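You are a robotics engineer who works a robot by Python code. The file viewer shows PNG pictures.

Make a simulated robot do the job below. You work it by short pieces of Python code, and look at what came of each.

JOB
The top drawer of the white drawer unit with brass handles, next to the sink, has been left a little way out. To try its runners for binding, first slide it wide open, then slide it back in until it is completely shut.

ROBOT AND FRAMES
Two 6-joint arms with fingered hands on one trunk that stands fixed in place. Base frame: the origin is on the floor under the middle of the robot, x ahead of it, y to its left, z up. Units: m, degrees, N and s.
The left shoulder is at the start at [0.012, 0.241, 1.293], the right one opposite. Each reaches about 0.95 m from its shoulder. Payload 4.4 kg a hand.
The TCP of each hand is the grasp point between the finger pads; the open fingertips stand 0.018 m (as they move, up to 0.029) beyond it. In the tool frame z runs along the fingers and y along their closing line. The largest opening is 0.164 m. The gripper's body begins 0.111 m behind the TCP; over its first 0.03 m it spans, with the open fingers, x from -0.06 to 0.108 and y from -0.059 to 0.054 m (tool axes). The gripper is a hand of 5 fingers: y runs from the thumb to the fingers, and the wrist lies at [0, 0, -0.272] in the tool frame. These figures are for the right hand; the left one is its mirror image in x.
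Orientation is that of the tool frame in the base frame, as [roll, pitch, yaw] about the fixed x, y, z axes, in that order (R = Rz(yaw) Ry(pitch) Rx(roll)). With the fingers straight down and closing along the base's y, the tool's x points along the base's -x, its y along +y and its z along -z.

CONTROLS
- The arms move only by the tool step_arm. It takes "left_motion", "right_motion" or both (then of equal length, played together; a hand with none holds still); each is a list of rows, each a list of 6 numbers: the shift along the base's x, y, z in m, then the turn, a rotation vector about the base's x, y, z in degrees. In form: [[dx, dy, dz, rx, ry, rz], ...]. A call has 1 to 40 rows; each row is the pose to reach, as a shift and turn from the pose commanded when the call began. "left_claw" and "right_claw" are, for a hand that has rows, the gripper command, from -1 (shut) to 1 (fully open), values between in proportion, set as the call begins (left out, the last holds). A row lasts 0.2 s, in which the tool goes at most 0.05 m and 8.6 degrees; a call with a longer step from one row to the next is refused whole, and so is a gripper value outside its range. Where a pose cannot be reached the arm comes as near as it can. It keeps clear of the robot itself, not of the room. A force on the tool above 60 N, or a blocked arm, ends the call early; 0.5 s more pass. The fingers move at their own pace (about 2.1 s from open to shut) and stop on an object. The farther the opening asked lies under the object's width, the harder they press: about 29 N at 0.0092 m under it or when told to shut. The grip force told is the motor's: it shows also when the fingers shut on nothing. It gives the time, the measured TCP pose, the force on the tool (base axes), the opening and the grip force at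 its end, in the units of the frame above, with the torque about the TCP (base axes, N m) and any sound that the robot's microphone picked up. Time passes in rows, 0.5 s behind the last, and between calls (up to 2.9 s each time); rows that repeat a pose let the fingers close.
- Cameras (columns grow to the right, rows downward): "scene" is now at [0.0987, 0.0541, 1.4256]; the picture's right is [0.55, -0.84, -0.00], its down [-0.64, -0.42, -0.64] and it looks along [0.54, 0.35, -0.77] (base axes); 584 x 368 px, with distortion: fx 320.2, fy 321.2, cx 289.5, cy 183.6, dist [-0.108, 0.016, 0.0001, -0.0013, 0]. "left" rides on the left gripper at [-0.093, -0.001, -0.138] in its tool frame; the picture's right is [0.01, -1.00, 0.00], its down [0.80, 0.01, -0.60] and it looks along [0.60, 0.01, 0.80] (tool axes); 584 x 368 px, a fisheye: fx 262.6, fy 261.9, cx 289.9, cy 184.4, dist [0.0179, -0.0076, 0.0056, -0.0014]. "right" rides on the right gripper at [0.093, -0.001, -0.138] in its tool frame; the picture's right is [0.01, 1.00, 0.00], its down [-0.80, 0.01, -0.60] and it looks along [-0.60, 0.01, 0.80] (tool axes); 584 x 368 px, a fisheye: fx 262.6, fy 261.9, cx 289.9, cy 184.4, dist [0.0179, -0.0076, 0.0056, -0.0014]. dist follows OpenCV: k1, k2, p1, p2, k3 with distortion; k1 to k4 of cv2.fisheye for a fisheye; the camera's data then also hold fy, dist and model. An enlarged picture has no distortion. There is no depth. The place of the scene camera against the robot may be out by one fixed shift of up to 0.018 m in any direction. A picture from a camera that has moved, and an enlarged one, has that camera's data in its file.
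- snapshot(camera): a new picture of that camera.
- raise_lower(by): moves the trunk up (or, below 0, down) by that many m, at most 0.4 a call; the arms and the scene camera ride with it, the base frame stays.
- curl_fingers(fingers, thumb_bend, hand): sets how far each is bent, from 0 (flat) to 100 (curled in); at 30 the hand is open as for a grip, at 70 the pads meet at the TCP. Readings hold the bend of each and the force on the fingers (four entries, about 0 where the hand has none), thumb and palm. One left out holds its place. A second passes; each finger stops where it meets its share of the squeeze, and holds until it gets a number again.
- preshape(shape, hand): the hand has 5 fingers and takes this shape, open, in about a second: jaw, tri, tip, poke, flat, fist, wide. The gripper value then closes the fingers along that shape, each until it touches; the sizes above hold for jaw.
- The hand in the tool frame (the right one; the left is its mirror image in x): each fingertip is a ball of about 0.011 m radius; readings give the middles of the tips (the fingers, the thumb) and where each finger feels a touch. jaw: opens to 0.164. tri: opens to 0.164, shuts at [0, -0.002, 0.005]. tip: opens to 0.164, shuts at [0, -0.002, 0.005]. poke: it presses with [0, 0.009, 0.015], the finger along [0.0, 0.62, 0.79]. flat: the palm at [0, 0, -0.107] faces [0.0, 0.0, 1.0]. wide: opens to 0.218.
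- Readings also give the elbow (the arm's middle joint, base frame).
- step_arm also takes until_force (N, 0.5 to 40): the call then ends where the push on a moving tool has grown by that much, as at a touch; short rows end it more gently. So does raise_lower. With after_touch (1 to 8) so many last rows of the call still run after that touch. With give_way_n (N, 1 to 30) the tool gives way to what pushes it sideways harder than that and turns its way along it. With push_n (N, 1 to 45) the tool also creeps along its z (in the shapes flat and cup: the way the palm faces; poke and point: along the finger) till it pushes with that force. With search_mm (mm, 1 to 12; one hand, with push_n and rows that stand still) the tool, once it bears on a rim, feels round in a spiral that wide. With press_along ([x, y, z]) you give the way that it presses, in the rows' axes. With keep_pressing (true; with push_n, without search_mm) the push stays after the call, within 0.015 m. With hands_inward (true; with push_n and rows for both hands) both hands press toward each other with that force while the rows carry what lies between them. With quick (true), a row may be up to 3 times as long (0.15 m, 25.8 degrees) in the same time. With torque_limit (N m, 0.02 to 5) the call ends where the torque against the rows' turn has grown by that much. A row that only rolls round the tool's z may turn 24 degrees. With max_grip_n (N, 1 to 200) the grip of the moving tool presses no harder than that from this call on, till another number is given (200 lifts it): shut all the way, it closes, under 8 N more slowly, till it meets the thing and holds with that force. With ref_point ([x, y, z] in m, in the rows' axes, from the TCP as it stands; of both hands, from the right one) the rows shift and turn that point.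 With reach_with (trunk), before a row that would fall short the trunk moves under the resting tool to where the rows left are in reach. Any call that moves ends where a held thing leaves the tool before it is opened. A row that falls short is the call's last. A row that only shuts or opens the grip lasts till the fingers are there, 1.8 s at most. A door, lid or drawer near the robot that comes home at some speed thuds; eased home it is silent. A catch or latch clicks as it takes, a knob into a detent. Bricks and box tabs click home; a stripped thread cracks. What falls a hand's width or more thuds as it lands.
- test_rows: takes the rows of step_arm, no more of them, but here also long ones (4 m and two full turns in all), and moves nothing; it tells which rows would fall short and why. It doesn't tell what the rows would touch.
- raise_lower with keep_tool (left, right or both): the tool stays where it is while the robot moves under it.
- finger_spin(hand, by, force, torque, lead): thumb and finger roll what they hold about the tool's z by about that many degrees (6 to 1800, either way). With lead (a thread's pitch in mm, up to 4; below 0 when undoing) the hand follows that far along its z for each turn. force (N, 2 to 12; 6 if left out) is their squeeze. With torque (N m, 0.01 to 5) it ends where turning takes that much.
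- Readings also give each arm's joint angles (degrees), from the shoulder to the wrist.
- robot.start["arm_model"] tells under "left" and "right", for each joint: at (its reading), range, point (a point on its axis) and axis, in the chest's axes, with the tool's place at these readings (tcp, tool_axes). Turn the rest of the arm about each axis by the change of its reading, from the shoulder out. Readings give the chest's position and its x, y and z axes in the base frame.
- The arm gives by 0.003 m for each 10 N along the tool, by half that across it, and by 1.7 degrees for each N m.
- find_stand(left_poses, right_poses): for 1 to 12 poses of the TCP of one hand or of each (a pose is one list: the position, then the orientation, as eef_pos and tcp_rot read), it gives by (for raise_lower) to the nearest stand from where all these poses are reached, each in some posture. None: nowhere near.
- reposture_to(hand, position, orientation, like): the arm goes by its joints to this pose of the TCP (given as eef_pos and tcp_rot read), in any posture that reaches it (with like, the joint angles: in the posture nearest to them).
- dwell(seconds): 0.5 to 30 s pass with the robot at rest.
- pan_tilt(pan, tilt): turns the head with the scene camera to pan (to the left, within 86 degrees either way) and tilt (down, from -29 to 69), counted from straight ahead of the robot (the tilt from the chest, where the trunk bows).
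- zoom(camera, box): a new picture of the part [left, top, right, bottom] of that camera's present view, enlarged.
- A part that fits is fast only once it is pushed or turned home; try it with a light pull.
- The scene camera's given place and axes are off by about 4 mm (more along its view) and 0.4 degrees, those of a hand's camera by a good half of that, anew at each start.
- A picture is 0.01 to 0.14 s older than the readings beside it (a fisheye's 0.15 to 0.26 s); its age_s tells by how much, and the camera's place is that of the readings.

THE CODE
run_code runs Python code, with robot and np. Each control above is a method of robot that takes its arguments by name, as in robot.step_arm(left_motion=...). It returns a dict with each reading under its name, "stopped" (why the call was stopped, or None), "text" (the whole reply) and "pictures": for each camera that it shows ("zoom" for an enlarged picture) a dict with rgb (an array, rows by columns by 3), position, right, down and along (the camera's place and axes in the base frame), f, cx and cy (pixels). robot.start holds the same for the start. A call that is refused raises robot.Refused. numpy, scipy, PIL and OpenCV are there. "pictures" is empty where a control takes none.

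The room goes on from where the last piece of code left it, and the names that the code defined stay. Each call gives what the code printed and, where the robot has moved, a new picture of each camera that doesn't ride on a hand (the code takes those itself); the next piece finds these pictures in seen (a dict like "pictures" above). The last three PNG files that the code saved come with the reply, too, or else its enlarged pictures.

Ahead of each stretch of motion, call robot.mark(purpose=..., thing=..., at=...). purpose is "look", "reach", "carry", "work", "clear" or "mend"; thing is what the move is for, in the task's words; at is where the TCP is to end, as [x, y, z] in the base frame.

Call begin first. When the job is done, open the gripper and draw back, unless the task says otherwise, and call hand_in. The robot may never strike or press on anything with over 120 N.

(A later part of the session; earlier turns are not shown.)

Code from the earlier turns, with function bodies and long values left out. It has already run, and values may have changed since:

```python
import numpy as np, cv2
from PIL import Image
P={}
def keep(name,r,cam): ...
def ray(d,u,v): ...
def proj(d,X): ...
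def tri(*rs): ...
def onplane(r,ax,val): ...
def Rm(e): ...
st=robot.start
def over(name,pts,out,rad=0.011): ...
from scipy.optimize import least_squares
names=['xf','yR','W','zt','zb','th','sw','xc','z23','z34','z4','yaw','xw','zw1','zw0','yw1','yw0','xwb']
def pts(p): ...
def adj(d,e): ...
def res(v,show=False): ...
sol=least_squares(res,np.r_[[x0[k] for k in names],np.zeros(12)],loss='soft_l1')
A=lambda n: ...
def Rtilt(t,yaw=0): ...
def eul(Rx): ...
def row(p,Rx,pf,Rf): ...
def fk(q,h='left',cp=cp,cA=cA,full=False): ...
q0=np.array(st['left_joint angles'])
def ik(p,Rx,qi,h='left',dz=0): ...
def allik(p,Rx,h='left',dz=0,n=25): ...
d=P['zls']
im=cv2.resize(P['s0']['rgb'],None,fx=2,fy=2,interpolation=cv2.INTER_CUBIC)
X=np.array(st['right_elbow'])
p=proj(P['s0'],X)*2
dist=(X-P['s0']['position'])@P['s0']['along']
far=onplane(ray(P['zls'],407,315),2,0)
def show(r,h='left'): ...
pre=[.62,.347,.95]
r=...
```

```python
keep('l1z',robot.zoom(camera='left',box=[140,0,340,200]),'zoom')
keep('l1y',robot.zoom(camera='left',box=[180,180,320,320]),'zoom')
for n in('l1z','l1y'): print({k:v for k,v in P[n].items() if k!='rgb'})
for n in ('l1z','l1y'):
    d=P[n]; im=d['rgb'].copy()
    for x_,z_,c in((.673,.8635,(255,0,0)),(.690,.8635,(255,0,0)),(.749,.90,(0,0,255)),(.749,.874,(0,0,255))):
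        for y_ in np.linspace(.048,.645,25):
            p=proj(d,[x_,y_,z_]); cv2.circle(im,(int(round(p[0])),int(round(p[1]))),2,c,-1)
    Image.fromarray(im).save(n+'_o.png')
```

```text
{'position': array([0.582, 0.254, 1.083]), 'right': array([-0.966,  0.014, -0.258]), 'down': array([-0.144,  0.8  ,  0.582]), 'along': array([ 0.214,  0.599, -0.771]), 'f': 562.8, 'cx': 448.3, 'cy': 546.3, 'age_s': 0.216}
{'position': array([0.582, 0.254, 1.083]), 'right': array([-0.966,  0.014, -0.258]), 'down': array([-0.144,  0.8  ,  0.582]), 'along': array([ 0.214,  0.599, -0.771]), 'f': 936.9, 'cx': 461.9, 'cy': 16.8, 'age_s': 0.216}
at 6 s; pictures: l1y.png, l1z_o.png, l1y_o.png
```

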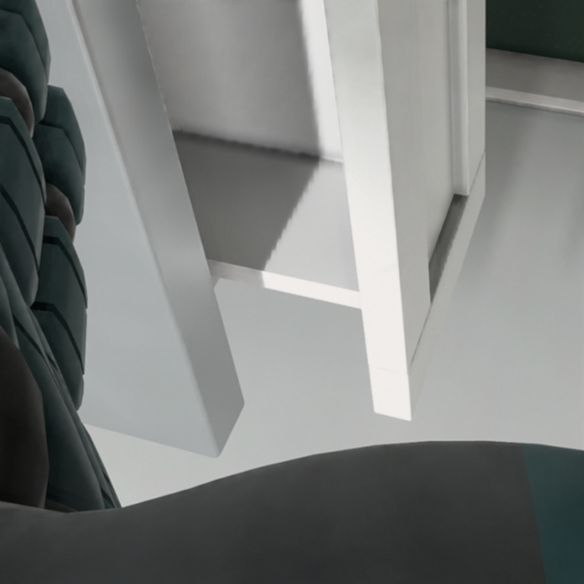

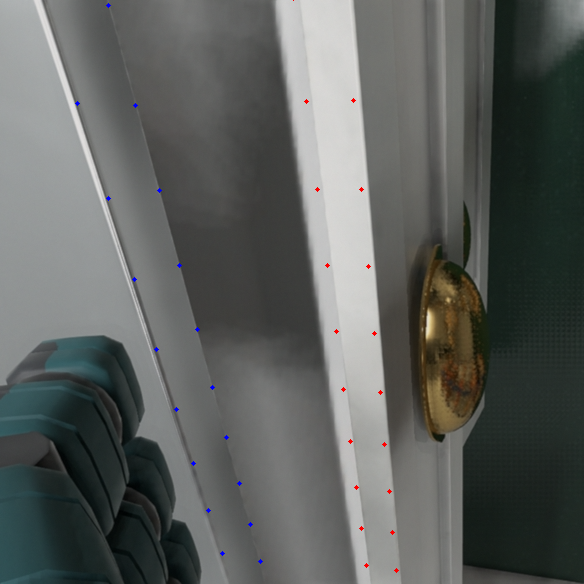

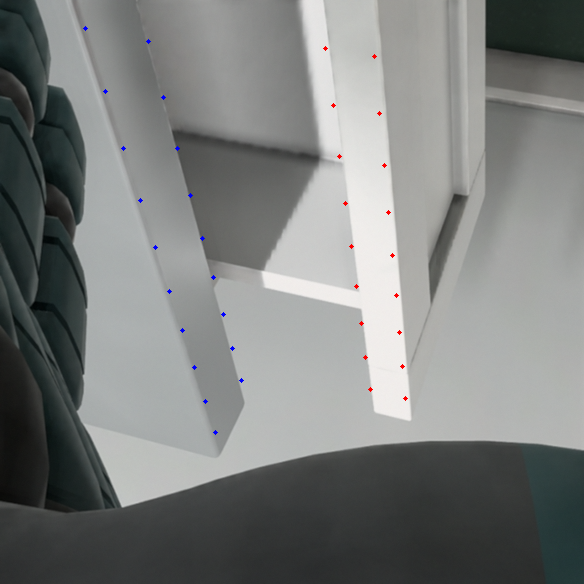

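```python
print('left top outer',tri(ray(P['l1y'],411,420),ray(P['zcl'],136,160)))
print('left top inner',tri(ray(P['l1y'],375,412),ray(P['zcl'],153,149)))
print('worktop top corner',tri(ray(P['l1y'],218,457),ray(P['zcl'],196,54)))
print('worktop low corner',tri(ray(P['l1y'],244,403),ray(P['zcl'],199,89)))
print('handle right',tri(ray(P['l1z'],438,245),ray(P['zh'],358,250),ray(P['zr'],256,525)))
print('handle left',tri(ray(P['l1z'],441,440),ray(P['zh'],171,167),ray(P['zr'],380,538)))
for z_ in(.855,.86,.865): print(z_,onplane(ray(P['l1z'],379,330),2,z_),onplane(ray(P['l1z'],342,330),2,z_),onplane(ray(P['zrc'],277,286),2,z_),onplane(ray(P['zc'],256,168),2,z_))
print('lip',onplane(ray(P['l1z'],487,345),2,.77))
```

```text
left top outer (array([0.667, 0.639, 0.879]), [0.0028, 0.0028])
left top inner (array([0.683, 0.638, 0.879]), [0.0022, 0.0022])
worktop top corner (array([0.745, 0.648, 0.911]), [0.0032, 0.0032])
worktop low corner (array([0.746, 0.65 , 0.885]), [0.0033, 0.0033])
handle right (array([0.672, 0.299, 0.782]), [0.0042, 0.006, 0.0049])
handle left (array([0.67 , 0.399, 0.795]), [0.0049, 0.0023, 0.0054])
0.855 [0.674 0.323 0.855] [0.691 0.324 0.855] [0.676 0.086 0.855] [0.695 0.087 0.855]
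0.86 [0.672 0.321 0.86 ] [0.689 0.322 0.86 ] [0.673 0.085 0.86 ] [0.69  0.087 0.86 ]
0.865 [0.67  0.32  0.865] [0.686 0.321 0.865] [0.67  0.084 0.865] [0.685 0.087 0.865]
lip [0.645 0.353 0.77 ]
at 6 s; pictures: none, as the robot has not moved
```

```python
names2=names+['hx','hw','hz']
x02=dict(zip(names,sol.x)); x02.update(hx=.678,hw=.05,hz=.78)
def pts2(p):
    g=lambda x,y,z:np.array([x-np.sin(p['yaw'])*(y-.05),y+np.sin(p['yaw'])*(x-.7),z])
    L_=pts(p); L_[6][1].append(('l1y',411,420)); L_[7][1].append(('l1y',375,412)); L_[8][1].append(('l1y',407,373))
    L_[16][1].append(('l1y',218,457)); L_[17][1].append(('l1y',244,403))
    del L_[13]; del L_[11]
    yc=p['yR']+p['W']/2
    L_+=[(g(p['hx'],yc-p['hw'],p['hz']),[('l1z',438,245),('zh',358,250),('zr',256,525)]),(g(p['hx'],yc+p['hw'],p['hz']),[('l1z',441,440),('zh',171,167)])]
    return L_
def res2(v,show=False):
    p=dict(zip(names2,v)); E=v[len(names2):].reshape(3,6); r=[]
    for X,obs in pts2(p):
        for n,u,w in obs:
            d=adj(P[n],E[1] if n.startswith('zr') else E[2] if n.startswith('l1') else E[0]); e=proj(d,X)-[u,w]; r+=list(e/1.5)
            if show and np.abs(e).max()>2.5: print(n,u,w,e.round(1))
    r+=list(E[0,:3]/.006)+list(E[0,3:]/.007)
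    for i in(1,2): r+=list(E[i,:3]/.0025)+list(E[i,3:]/.004)
    return np.array(r)
sol2=least_squares(res2,np.r_[[x02[k] for k in names2],np.zeros(18)],loss='soft_l1')
res2(sol2.x,True); C=np.linalg.inv(sol2.jac.T@sol2.jac)
for i,k in enumerate(names2): print(k,round(sol2.x[i],4),round(C[i,i]**.5,4))
print(sol2.x[len(names2):].reshape(3,6)*1000)
```

```text
zc 328 197 [-2.7  0. ]
zh 358 250 [3.  0.8]
l1z 441 440 [ 1.4 -2.8]
xf 0.6722 0.0025
yR 0.0499 0.0023
W 0.6043 0.0076
zt 0.864 0.0045
zb 0.7225 0.0061
th 0.0173 0.0005
sw 0.0367 0.0006
xc 0.7733 0.0036
z23 0.5735 0.008
z34 0.4271 0.01
z4 0.1338 0.0144
yaw 0.0012 0.0036
xw 0.7542 0.0036
zw1 0.8968 0.0044
zw0 0.8698 0.0047
yw1 0.6651 0.0076
yw0 0.0395 0.0024
xwb 1.3619 0.0125
hx 0.6703 0.0025
hw 0.0519 0.001
hz 0.7788 0.0055
[[-8.326  0.227 -1.664 -1.129  2.707  0.732]
 [-0.113  1.231  3.22  -0.679  2.693  2.718]
 [ 1.037 -1.286 -2.309 -1.792  0.449 -2.177]]
at 6 s; pictures: none, as the robot has not moved
```

```python
from scipy.interpolate import CubicSpline, PchipInterpolator
cmd={'p':np.array(pre),'R':Rtilt(15)}
def path(way,n,ease=True):
    # way: list of (x,y,z,tilt), first is the start
    W=np.array(way,float); dl=np.linalg.norm(np.diff(W[:,:3],axis=0),axis=1)+0.002*np.abs(np.diff(W[:,3]))
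    u=np.r_[0,np.cumsum(dl)]/dl.sum(); sp=PchipInterpolator(u,W) if len(W)>2 else (lambda t:W[0]+t*(W[1]-W[0]))
    ts=np.arange(1,n+1)/n
    if ease: ts=0.35*ts+0.65*(3*ts**2-2*ts**3)
    return [sp(t) for t in ts]
def rows_of(ps): return [row(p[:3],Rtilt(p[3]),cmd['p'],cmd['R']) for p in ps]
def go(ps,**kw):
    r=robot.step_arm(left_motion=rows_of(ps),**kw); cmd['p']=np.array(ps[-1][:3]); cmd['R']=Rtilt(ps[-1][3]); show(r); return r
ps=path([(.62,.347,.95,15),(.660,.351,.925,10),(.677,.352,.89,8),(.680,.352,.845,8)],14)
print(robot.test_rows(left_motion=rows_of(ps+[np.array([x,.352,.845,8]) for x in(.6,.5,.4,.3,.26)]))['text'])
robot.mark(purpose='reach',thing='top drawer of the white drawer unit',at=[.680,.352,.845])
r=go(ps,left_claw=-0.40)
keep('l2',robot.snapshot(camera='left'),'left')
keep('s2',robot.zoom(camera='scene',box=[250,70,390,180]),'zoom')
```

```text
every row is in reach
left fingertips at the last pose, as now bent (base frame): [[0.353, 0.309, 0.852], [0.353, 0.338, 0.852], [0.353, 0.366, 0.852], [0.353, 0.395, 0.852], [0.164, 0.352, 0.829]]
stopped: None t 9.5
  eef_pos [0.681, 0.3503, 0.8463]
  tcp_rot [171.8, 0.2, 90.1]
  wrist_force [-0.2, 0.0, 0.4]
  torque [-0.02, -0.04, -0.02]
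  width 0.0487
  grip_force 0.1
  finger forces [0.0, 0.1, 0.0, 0.0, 0.0, 0.0]
  joint angles [45.2, 22.8, 0.0, 56.1, 21.5, -92.6, 0.4]
  elbow [0.3072, 0.3395, 1.087]
  right [0.6647, 0.0329, 0.9021] [-0.2, -0.2, 0.1] chest [0.0133, 0.0032, 1.2887]
at 9 s; pictures: scene, l2.png, s2.png
```

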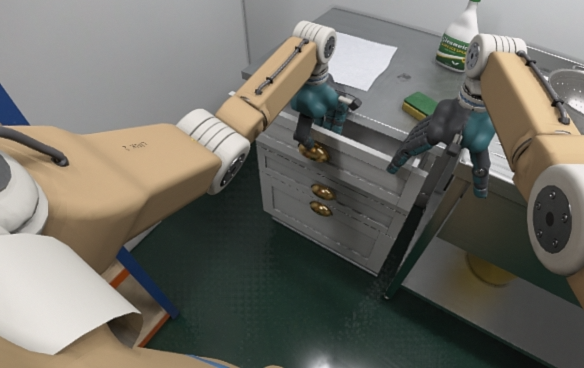

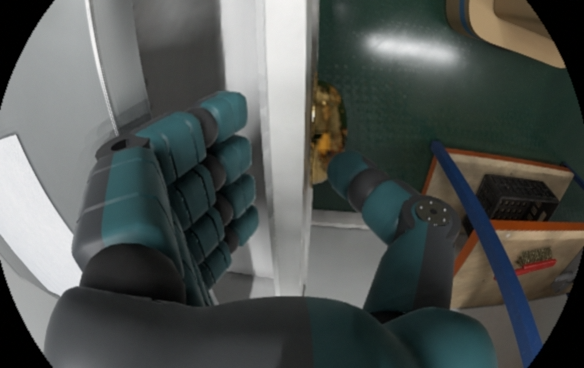

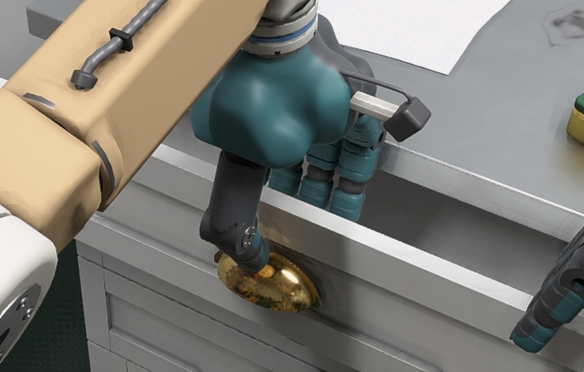

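```python
robot.mark(purpose='work',thing='top drawer of the white drawer unit',at=[.53,.352,.845])
r=go([np.array([.680,.352,.845,8])]*4,left_claw=-1)
print(r['left_fingertips'])
ok=0.008<r['left_width']<0.03 and r['left_grip_force']>10 and r['stopped'] is None
if ok:
    r=go(path([(.680,.352,.845,8),(.53,.352,.845,8)],12))
keep('l3',robot.snapshot(camera='left'),'left'); keep('r3',robot.snapshot(camera='right'),'right')
```

```text
stopped: None t 11.8
  eef_pos [0.6827, 0.3516, 0.846]
  tcp_rot [171.5, 0.2, 89.9]
  wrist_force [3.3, 0.8, 0.7]
  torque [-0.05, -0.37, 0.01]
  width 0.0242
  grip_force 29.1
  finger forces [6.6, 6.5, 6.6, 6.6, 24.4, 0.1]
  joint angles [45.0, 22.8, 0.0, 56.7, 21.5, -92.5, 0.4]
  elbow [0.3039, 0.3424, 1.0845]
  right [0.6649, 0.0307, 0.9019] [-0.5, 0.1, 0.0] chest [0.0136, 0.0032, 1.2887]
[[-0.0434, 0.0238, 0.006], [-0.0145, 0.0244, 0.006], [0.0132, 0.0235, 0.0062], [0.0419, 0.0244, 0.0058], [-0.0003, -0.0226, 0.0019]]
stopped: None t 14.5
  eef_pos [0.5317, 0.351, 0.847]
  tcp_rot [171.1, 0.0, 89.9]
  wrist_force [5.0, 1.8, 1.0]
  torque [0.04, -0.44, -0.01]
  width 0.0239
  grip_force 29.0
  finger forces [6.6, 6.5, 6.4, 6.3, 20.9, 0.0]
  joint angles [20.3, 26.2, 0.0, 98.1, 26.8, -106.7, 9.6]
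  elbow [0.1774, 0.3859, 1.0053]
  right [0.6624, 0.0311, 0.9026] [-0.3, -0.5, -0.3] chest [0.0132, 0.003, 1.2878]
at 14 s; pictures: scene, l3.png, r3.png
```

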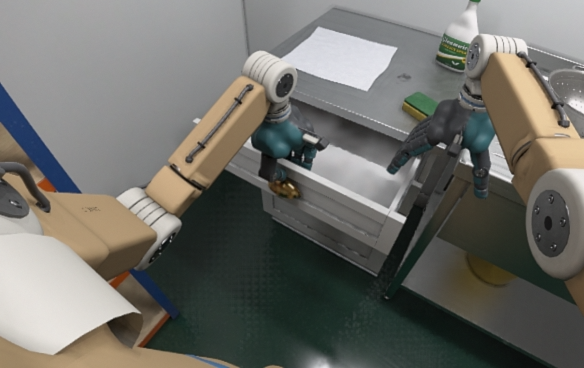

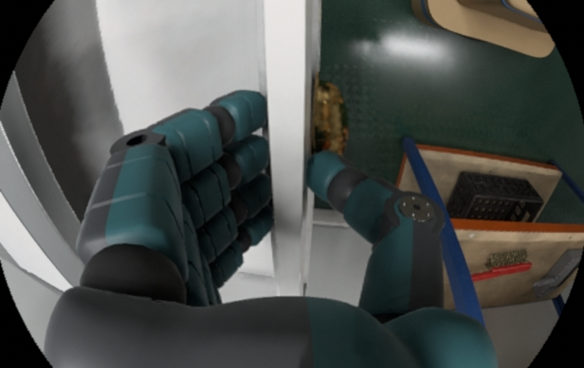

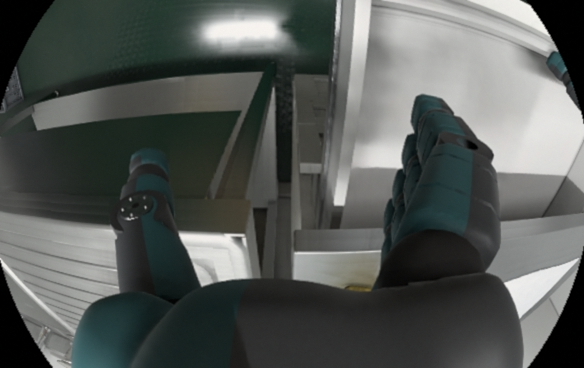

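```python
robot.mark(purpose='work',thing='top drawer of the white drawer unit',at=[.30,.352,.845])
ps=path([(.53,.352,.845,8),(.26,.352,.845,8)],27,ease=False)
r=robot.step_arm(left_motion=rows_of(ps),until_force=12); print(r['text'])
keep('l4',robot.snapshot(camera='left'),'left'); keep('r4',robot.snapshot(camera='right'),'right')
```

```text
clock: 24.7
left_eef_pos: [0.3016, 0.3502, 0.8503]
left_tcp_rot: [170.4, -0.1, 90.0]
left_wrist_force: [3.2, -0.7, -0.7]
left_torque: [0.01, -0.11, 0.02]
left_width: 0.0168
left_grip_force: 29.0
left_shape: jaw
left_bend: [65.0, 67.0]
left_finger forces: [8.0, 7.8, 7.8, 7.7, 23.5, 0.0]
left_fingertips: [[-0.0426, 0.0206, 0.0076], [-0.0136, 0.0214, 0.0072], [0.0137, 0.0204, 0.0077], [0.043, 0.0205, 0.0066], [0.0, -0.0169, 0.0015]]
left_touch: [[-0.0429, 0.013, 0.0068], [-0.0139, 0.013, 0.0075], [0.0141, 0.0125, 0.0073], [0.0429, 0.013, 0.0069], [0.0004, -0.0059, 0.0037]]
left_joint angles: [-14.8, 40.1, 0.0, 137.6, 38.0, -102.8, 25.2]
left_elbow: [-0.0399, 0.471, 1.0242]
right_eef_pos: [0.6634, 0.0321, 0.9026]
right_tcp_rot: [179.9, -0.1, 179.9]
right_wrist_force: [-0.8, 0.6, -0.2]
right_torque: [-0.01, 0.02, 0.01]
right_width: 0.164
right_grip_force: 0.1
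right_shape: jaw
right_bend: [30.0, 30.0]
right_finger forces: [0.0, 0.1, 0.0, 0.1, 0.0, 0.0]
right_fingertips: [[0.0426, 0.0925, 0.0068], [0.0141, 0.093, 0.0076], [-0.0137, 0.0935, 0.0064], [-0.0437, 0.0934, 0.0068], [-0.0002, -0.0963, 0.0039]]
right_joint angles: [76.3, -8.3, 0.0, 19.8, 9.5, -89.2, -64.8]
right_elbow: [0.3608, -0.1042, 1.2081]
left joints allow a turn about the tool's z of: [190.0, -140.0]
trunk travel left (down, up): [-0.542, 0.2]
chest position: [0.01, 0.0039, 1.2886]
chest axes: [[0.9999, 0.0001, -0.0171], [-0.0002, 1.0, -0.0029], [0.0171, 0.0029, 0.9999]]
head pan, tilt: [33.2, 49.7]
stopped in row 25 (left hand): the force on the tool changed by as much as was asked; the commanded pose now lies on the row's line, as far along as the tool got
at 25 s; pictures: scene, l4.png, r4.png
```

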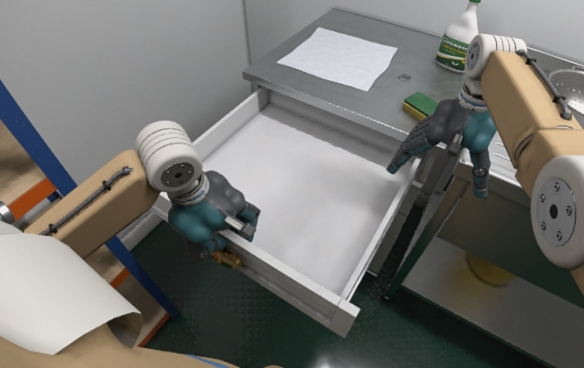

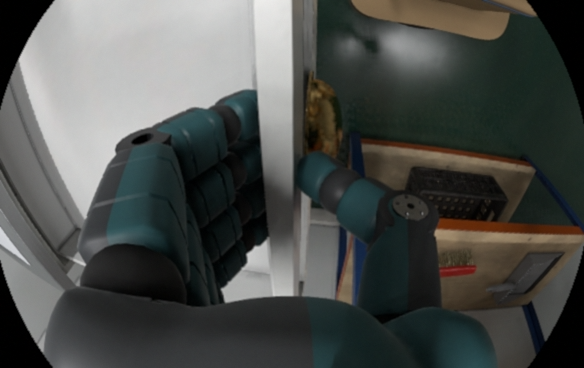

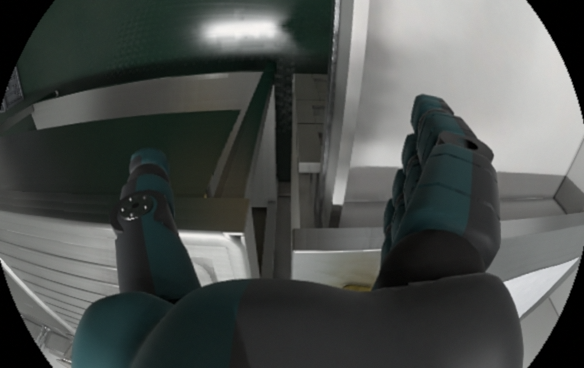

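```python
keep('s4',robot.zoom(camera='scene',box=[130,60,450,350]),'zoom')
keep('l4z',robot.zoom(camera='left',box=[200,60,400,260]),'zoom')
keep('r4z',robot.zoom(camera='right',box=[280,100,440,260]),'zoom')
d=seen['scene']; print({k:v for k,v in d.items() if k in('position','along')})
print('front top right outer',onplane(ray(d,354,317),2,.864),'inner',onplane(ray(d,360,308),2,.864))
print('back wall left top',onplane(ray(d,268,89),2,.83),onplane(ray(d,268,89),1,.63),'bottom',onplane(ray(d,265,109),2,.745))
```

```text
{'position': array([0.097, 0.053, 1.426]), 'along': array([ 0.537,  0.352, -0.767])}
front top right outer [0.301 0.054 0.864] inner [0.321 0.052 0.864]
back wall left top [0.812 0.605 0.83 ] [0.844 0.63  0.803] bottom [0.809 0.621 0.745]
at 25 s; pictures: s4.png, l4z.png, r4z.png
```

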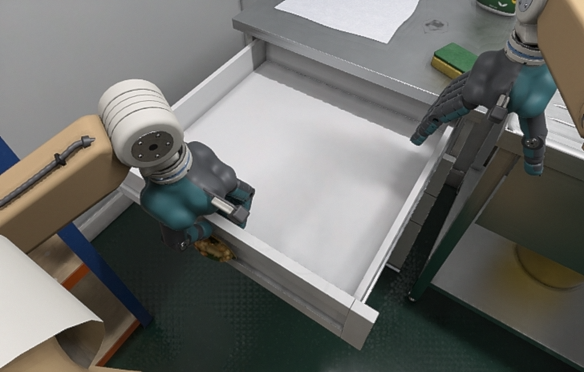

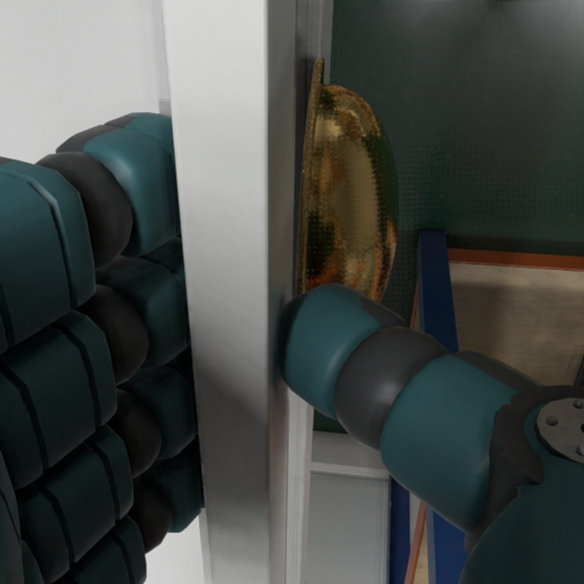

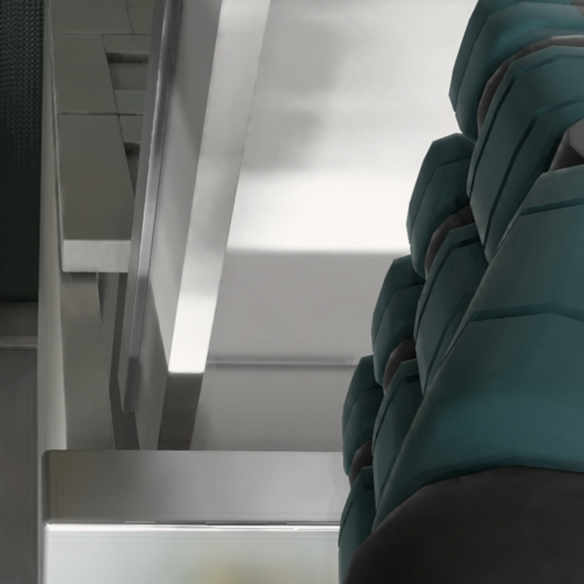

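```python
d=P['l4z']; print(d['position'])
for y_ in(.296,.30,.304): print('flange right end',onplane(ray(d,321,58),1,y_))
for z_ in(.77,.78): print('lip',onplane(ray(d,398,205),2,z_))
print('edge',onplane(ray(d,267,205),2,.864),onplane(ray(d,181,205),2,.864))
# finger outline in the tool frame (nearest finger, x=-0.043)
pm=np.array(r['left_eef_pos']); Rmz=Rm(r['left_tcp_rot'])
def tool_pt(d,u,v,xt):
    o,w=ray(d,u,v); o=Rmz.T@(o-pm); w=Rmz.T@w; return (o+w*(xt-o[0])/w[0]).round(3)
for uv in((250,91),(215,105),(160,118),(120,140),(95,190),(80,250)): print(uv,tool_pt(P['l4'],*uv,-0.05))
```

```text
[0.276 0.258 0.986]
flange right end [0.292 0.296 0.805]
flange right end [0.293 0.3   0.786]
flange right end [0.295 0.304 0.768]
lip [0.267 0.348 0.77 ]
lip [0.268 0.344 0.78 ]
edge [0.296 0.31  0.864] [0.313 0.311 0.864]
(250, 91) [-0.05   0.021  0.009]
(215, 105) [-0.05   0.036 -0.013]
(160, 118) [-0.05   0.062 -0.025]
(120, 140) [-0.05   0.073 -0.047]
(95, 190) [-0.05   0.062 -0.083]
(80, 250) [-0.05   0.051 -0.108]
at 25 s; pictures: none, as the robot has not moved
```

```python
cmd['p']=np.array([.3016,.3502,.8503]); cmd['R']=Rtilt(9.6)
ps=path([(.3016,.3502,.8503,9.6),(.65,.3502,.8503,9.6)],22)
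print(robot.test_rows(left_motion=rows_of(ps))['text'])
robot.mark(purpose='work',thing='top drawer of the white drawer unit',at=[.65,.350,.850])
r=go(ps); print(r['text'][-400:])
keep('l5',robot.snapshot(camera='left'),'left'); keep('r5',robot.snapshot(camera='right'),'right')
```

```text
every row is in reach
left fingertips at the last pose, as now bent (base frame): [[0.671, 0.308, 0.846], [0.671, 0.337, 0.846], [0.671, 0.365, 0.846], [0.671, 0.394, 0.847], [0.632, 0.351, 0.846]]
stopped: None t 29.7
  eef_pos [0.6473, 0.3502, 0.851]
  tcp_rot [170.9, 0.0, 90.1]
  wrist_force [-5.0, -0.8, 1.2]
  torque [0.0, -0.04, 0.01]
  width 0.0178
  grip_force 28.8
  finger forces [7.5, 7.3, 7.1, 7.0, 27.8, 0.1]
  joint angles [38.3, 23.5, 0.0, 69.4, 22.5, -97.5, 3.0]
  elbow [0.2747, 0.354, 1.0561]
  right [0.6678, 0.0337, 0.9023] [0.0, -0.1, 0.4] chest [0.0112, 0.0028, 1.2893]
8], [-0.0002, -0.0963, 0.0039]]
right_joint angles: [78.0, -8.2, 0.0, 16.7, 10.1, -87.6, -64.9]
right_elbow: [0.3621, -0.1052, 1.2207]
left joints allow a turn about the tool's z of: [170.0, -170.0]
trunk travel left (down, up): [-0.542, 0.2]
chest position: [0.0112, 0.0028, 1.2893]
chest axes: [[0.9998, -0.0001, -0.0187], [0.0, 1.0, -0.0026], [0.0187, 0.0026, 0.9998]]
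head pan, tilt: [33.2, 49.7]
at 30 s; pictures: scene, l5.png, r5.png
```

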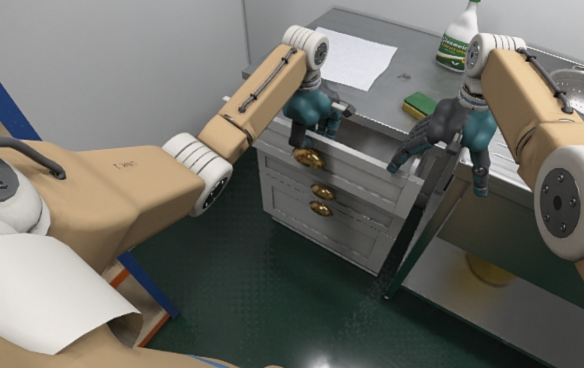

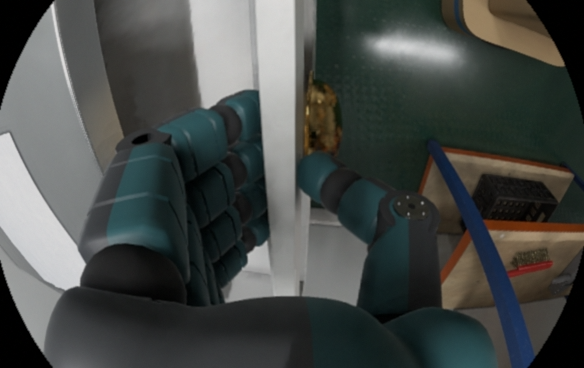

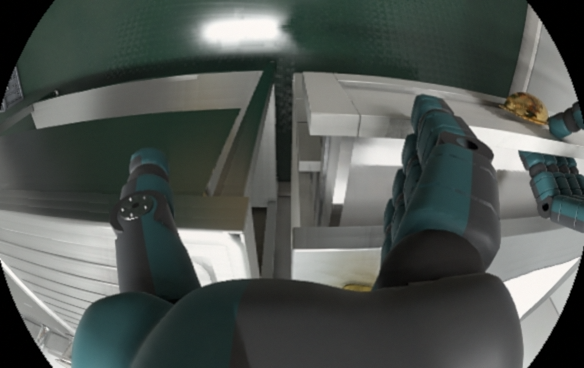

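```python
way=[(.65,.3502,.8503,9.6),(.646,.3505,.885,12),(.622,.351,.897,26),(.585,.352,.868,44),(.568,.352,.82,55),(.568,.352,.785,60)]
ps=[np.array(way[0])]*2+path(way,15)
xf=.642
def clear_(p):
    Rx=Rtilt(p[3]); out=[]
    pts_={'tip':(.031,.007,.011),'dist':(.05,-.013,.004),'mid':(.073,-.025,.002),'pip':(.083,-.047,.002),'thumb':(-.033,.002,.011)}
    for k,(y_,z_,rad) in pts_.items():
        X=p[:3]+Rx@[0,y_,z_]
        def box(x0,x1,z0,z1): return np.hypot(max(x0-X[0],0,X[0]-x1),max(z0-X[2],0,X[2]-z1))-rad
        out.append(min(box(xf,xf+.018,.72,.866),box(xf-.029,xf,.77,.812),box(.75,1.3,.87,.90)))
    return np.round(out,3)
for p in ps: print(p,clear_(p))
print(robot.test_rows(left_motion=rows_of(ps+[np.array([x,.352,.785,60]) for x in(.62,.68,.745)]))['text'])
for p in (ps[-1],np.array([.73,.352,.785,60])):
    q,e=ik(p[:3],Rtilt(p[3]),r['left_joint angles']); print(q.round(0),e,fk(q,full=True)[2][3])
```

```text
[0.65 0.35 0.85 9.6 ] [0.011 0.034 0.03  0.026 0.013]
[0.65 0.35 0.85 9.6 ] [0.011 0.034 0.03  0.026 0.013]
[0.65  0.35  0.861 9.777] [0.01  0.036 0.031 0.032 0.013]
[ 0.648  0.35   0.874 10.561] [0.01  0.043 0.035 0.044 0.015]
[ 0.646  0.351  0.885 12.093] [0.015 0.049 0.044 0.057 0.019]
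[ 0.639  0.351  0.892 16.324] [0.019 0.053 0.058 0.073 0.026]
[ 0.627  0.351  0.896 23.252] [0.025 0.059 0.08  0.096 0.036]
[ 0.615  0.351  0.896 29.394] [0.028 0.061 0.085 0.109 0.045]
[ 0.603  0.352  0.888 35.305] [0.024 0.058 0.082 0.106 0.054]
[ 0.591  0.352  0.876 40.833] [0.023 0.053 0.076 0.1   0.05 ]
[ 0.582  0.352  0.864 45.553] [0.025 0.05  0.07  0.094 0.048]
[ 0.575  0.352  0.848 49.537] [0.031 0.049 0.065 0.089 0.048]
[ 0.569  0.352  0.832 52.859] [0.034 0.051 0.06  0.083 0.051]
[ 0.568  0.352  0.817 55.542] [0.023 0.052 0.057 0.078 0.051]
[ 0.568  0.352  0.804 57.602] [0.015 0.046 0.055 0.075 0.05 ]
[ 0.568  0.352  0.793 59.074] [0.012 0.039 0.056 0.073 0.05 ]
[ 0.568  0.352  0.785 60.   ] [0.012 0.035 0.055 0.073 0.051]
every row is in reach
left fingertips at the last pose, as now bent (base frame): [[0.759, 0.31, 0.799], [0.759, 0.339, 0.799], [0.759, 0.367, 0.799], [0.759, 0.396, 0.799], [0.736, 0.353, 0.77]]
[ -7.  17.   0.  97.  16. -30.   0.] 2.5826604386337603e-08 [0.006 0.344 0.95 ]
[ 19.  17.   0.  66.  19. -25.  -3.] 1.542170985835418e-12 [0.172 0.336 0.98 ]
at 30 s; pictures: scene
```

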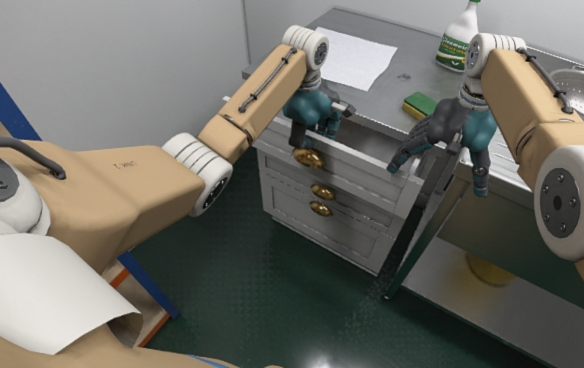

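```python
robot.mark(purpose='reach',thing='brass handle of the top drawer',at=[.568,.352,.785])
r=go(ps,left_claw=-0.52)
keep('l6',robot.snapshot(camera='left'),'left'); keep('r6',robot.zoom(camera='right',box=[440,50,584,170]),'zoom')
```

```text
stopped: None t 35.0
  eef_pos [0.565, 0.3533, 0.7842]
  tcp_rot [120.3, -0.3, 89.9]
  wrist_force [0.0, 0.2, -0.1]
  torque [0.01, 0.01, -0.02]
  width 0.0387
  grip_force 0.0
  finger forces [0.0, 0.1, 0.1, 0.0, 0.0, 0.0]
  joint angles [-7.8, 16.5, 0.0, 99.4, 15.9, -30.8, 0.4]
  elbow [0.0002, 0.3417, 0.9497]
  right [0.6637, 0.0323, 0.9019] [-0.2, -0.8, 1.3] chest [0.0112, 0.0031, 1.2878]
at 35 s; pictures: scene, l6.png, r6.png
```

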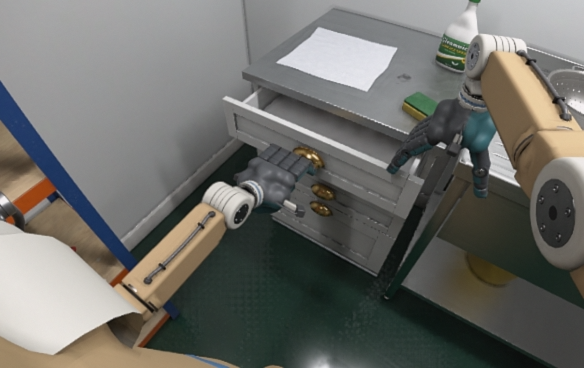

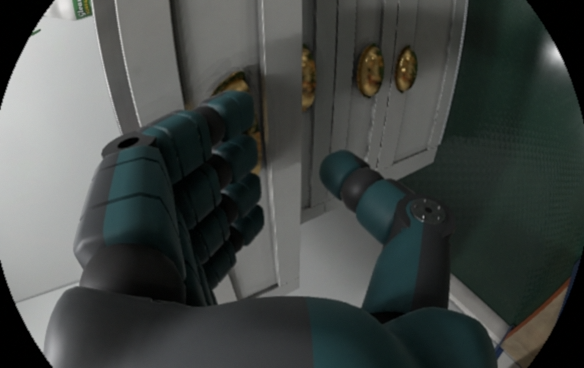

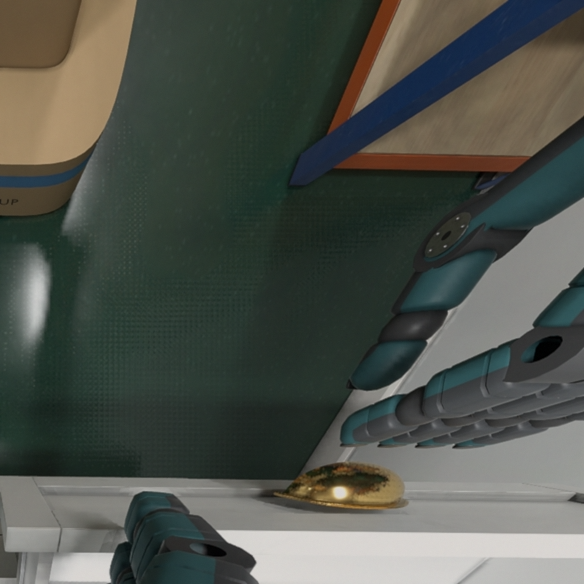

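```python
d=keep('l6z',robot.zoom(camera='left',box=[190,50,330,190]),'zoom')
im=d['rgb'].copy()
for z_,c in((.77,(255,0,0)),(.78,(0,255,0)),(.79,(0,0,255))):
    for X in([.642,.30,z_],[.628,.316,z_],[.618,.335,z_],[.614,.352,z_],[.618,.37,z_],[.642,.404,z_]):
        p=proj(d,X); cv2.circle(im,(int(p[0]),int(p[1])),2,c,-1)
Image.fromarray(im).save('o1.png')
print('flange right end',tri(ray(P['l6'],244,72),ray(P['r6'],272,493)))
```

```text
flange right end (array([0.646, 0.302, 0.776]), [0.0032, 0.0032])
at 35 s; pictures: l6z.png, o1.png
```

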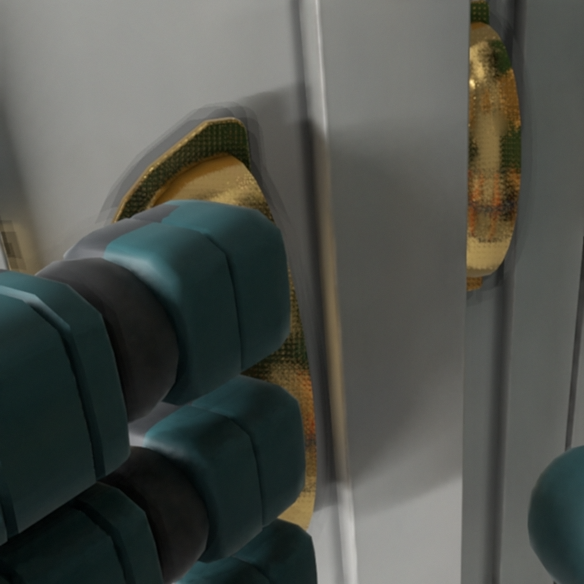

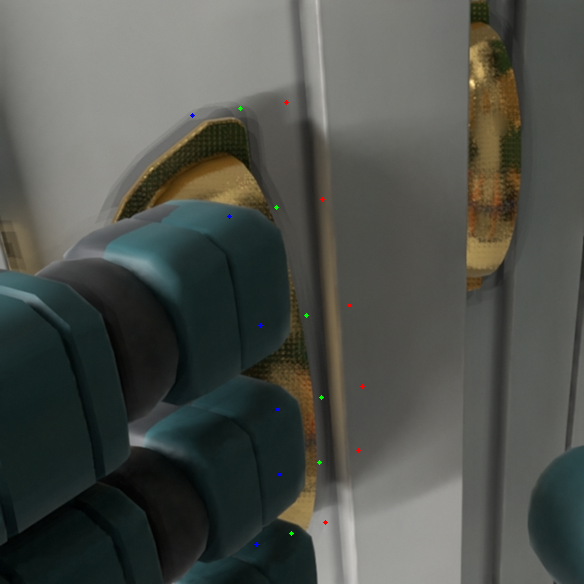

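```python
robot.mark(purpose='work',thing='top drawer of the white drawer unit',at=[.725,.352,.786])
r=go(path([(.568,.352,.785,60),(.695,.352,.786,60)],14),left_claw=-1)
if r['stopped'] is None and abs(r['left_wrist_force'][0])<12:
    r=robot.step_arm(left_motion=rows_of(path([(.695,.352,.786,60),(.747,.352,.786,60)],13,ease=False)),until_force=12); print(r['text'])
keep('l7',robot.snapshot(camera='left'),'left'); keep('r7',robot.zoom(camera='right',box=[270,70,430,250]),'zoom')
keep('s7',robot.zoom(camera='scene',box=[230,60,450,260]),'zoom')
```

```text
stopped: None t 38.2
  eef_pos [0.6915, 0.3535, 0.7858]
  tcp_rot [120.6, -0.3, 89.9]
  wrist_force [-3.0, 0.8, -0.2]
  torque [0.01, 0.02, 0.03]
  width 0.0
  grip_force 28.8
  finger forces [0.3, 0.1, 0.1, 0.1, 0.1, 0.0]
  joint angles [11.7, 17.0, 0.0, 77.9, 17.0, -29.0, -0.4]
  elbow [0.1259, 0.3401, 0.9612]
  right [0.6652, 0.0325, 0.9021] [-0.3, 0.0, -0.3] chest [0.0117, 0.003, 1.2882]
clock: 40.8
left_eef_pos: [0.7256, 0.3531, 0.7837]
left_tcp_rot: [120.6, -0.2, 89.7]
left_wrist_force: [-3.1, 0.0, -1.8]
left_torque: [0.05, 0.02, -0.03]
left_width: 0.0
left_grip_force: 29.1
left_shape: jaw
left_bend: [73.0, 72.0]
left_finger forces: [0.2, 0.1, 0.0, 0.0, 0.0, 0.1]
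left_fingertips: [[-0.0428, 0.0037, 0.0053], [-0.0145, 0.0042, 0.0052], [0.0137, 0.004, 0.0045], [0.0436, 0.0037, 0.0049], [0.0004, -0.0097, 0.0009]]
left_joint angles: [17.2, 17.0, 0.0, 70.2, 18.4, -26.9, -1.9]
left_elbow: [0.1591, 0.3397, 0.9742]
right_eef_pos: [0.6663, 0.0321, 0.9024]
right_tcp_rot: [179.9, -0.1, 179.8]
right_wrist_force: [0.6, -1.2, 0.8]
right_torque: [0.04, 0.0, -0.02]
right_width: 0.164
right_grip_force: 0.0
right_shape: jaw
right_bend: [30.0, 30.0]
right_finger forces: [0.1, 0.1, 0.1, 0.0, 0.0, 0.0]
right_fingertips: [[0.0426, 0.0925, 0.0068], [0.0141, 0.093, 0.0076], [-0.0137, 0.0935, 0.0064], [-0.0437, 0.0934, 0.0068], [-0.0002, -0.0963, 0.0039]]
right_joint angles: [76.5, -8.3, 0.0, 19.5, 9.5, -89.0, -64.7]
right_elbow: [0.3578, -0.1031, 1.2124]
left joints allow a turn about the tool's z of: [170.0, -170.0]
trunk travel left (down, up): [-0.542, 0.2]
chest position: [0.0122, 0.0029, 1.2882]
chest axes: [[0.9998, -0.0003, -0.0184], [0.0002, 1.0, -0.0026], [0.0184, 0.0026, 0.9998]]
head pan, tilt: [33.2, 49.7]
heard: click
stopped in row 11 (left hand): the force on the tool changed by as much as was asked; the commanded pose now lies on the row's line, as far along as the tool got
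at 41 s; pictures: scene, l7.png, r7.png, s7.png
```

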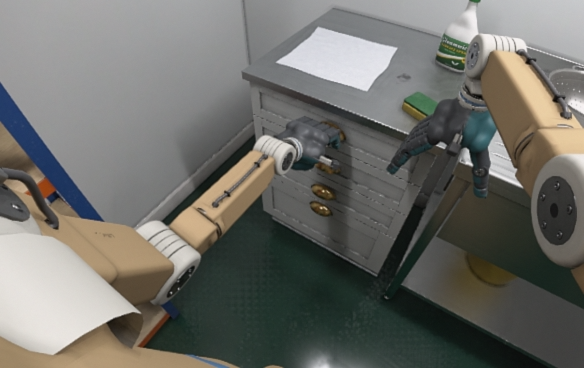

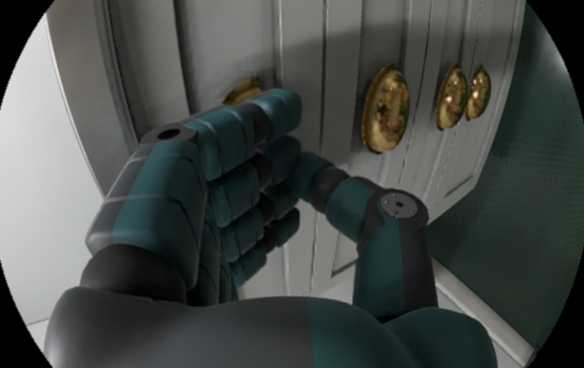

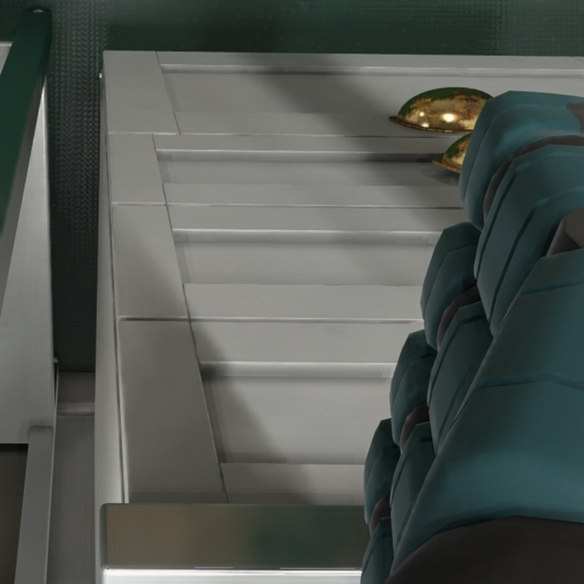

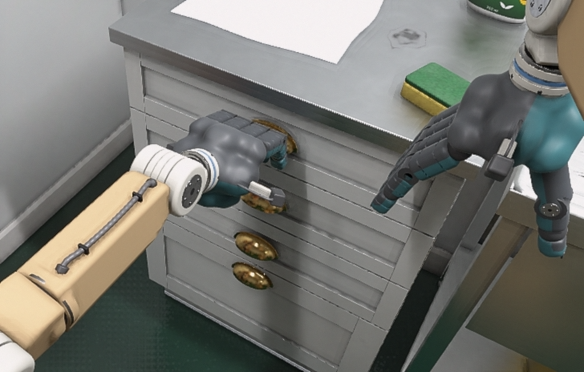

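```python
cmd['p']=np.array([.7256,.3531,.7837]); cmd['R']=Rtilt(59.4)
ss=[.09,.21,.35,.50,.64,.76,.86,.93,.98,1.0]
ps=[np.array([.7256-.19*s_,.3531,.7837+.06*s_**2,59.4-9*s_]) for s_ in ss]
robot.mark(purpose='clear',thing='top drawer of the white drawer unit',at=[float(a) for a in ps[-1][:3]])
r=go(ps,left_claw=1); print([l for l in r['text'].splitlines() if 'heard' in l])
keep('r8',robot.zoom(camera='right',box=[285,120,365,240]),'zoom')
keep('s8',robot.zoom(camera='scene',box=[230,10,500,290]),'zoom')
keep('l8',robot.snapshot(camera='left'),'left')
```

```text
stopped: None t 43.3
  eef_pos [0.5362, 0.3539, 0.8468]
  tcp_rot [128.9, -0.2, 90.0]
  wrist_force [-0.4, 0.7, 0.5]
  torque [0.02, 0.01, -0.02]
  width 0.1636
  grip_force 0.0
  finger forces [0.1, 0.1, 0.1, 0.1, 0.0, 0.0]
  joint angles [-8.1, 23.1, 0.0, 115.6, 16.2, -54.3, 9.2]
  elbow [-0.0031, 0.3828, 0.9639]
  right [0.6649, 0.0309, 0.9019] [0.1, 0.3, -0.7] chest [0.0106, 0.0048, 1.2888]
[]
at 43 s; pictures: scene, r8.png, s8.png, l8.png
```

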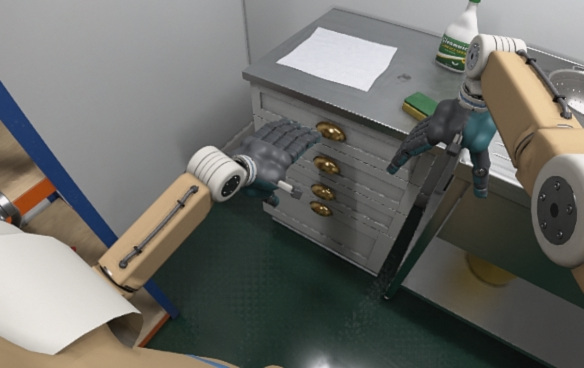

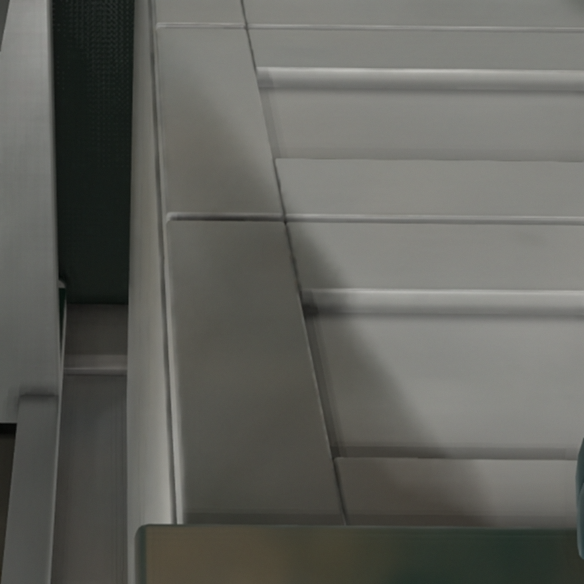

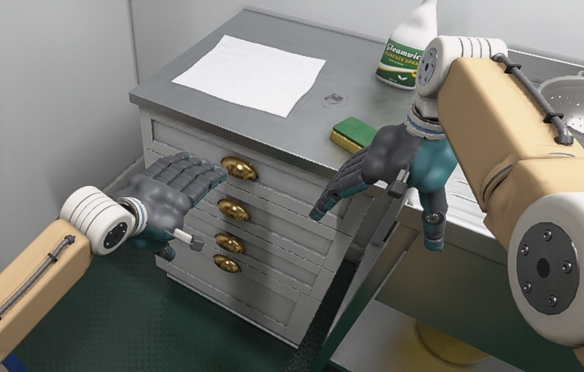

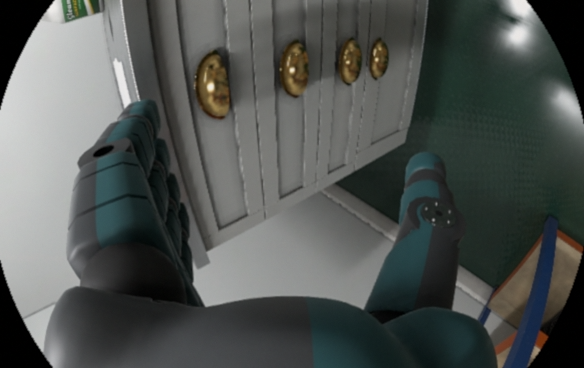

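Request:
hand_in()

```text
Handed in.
```

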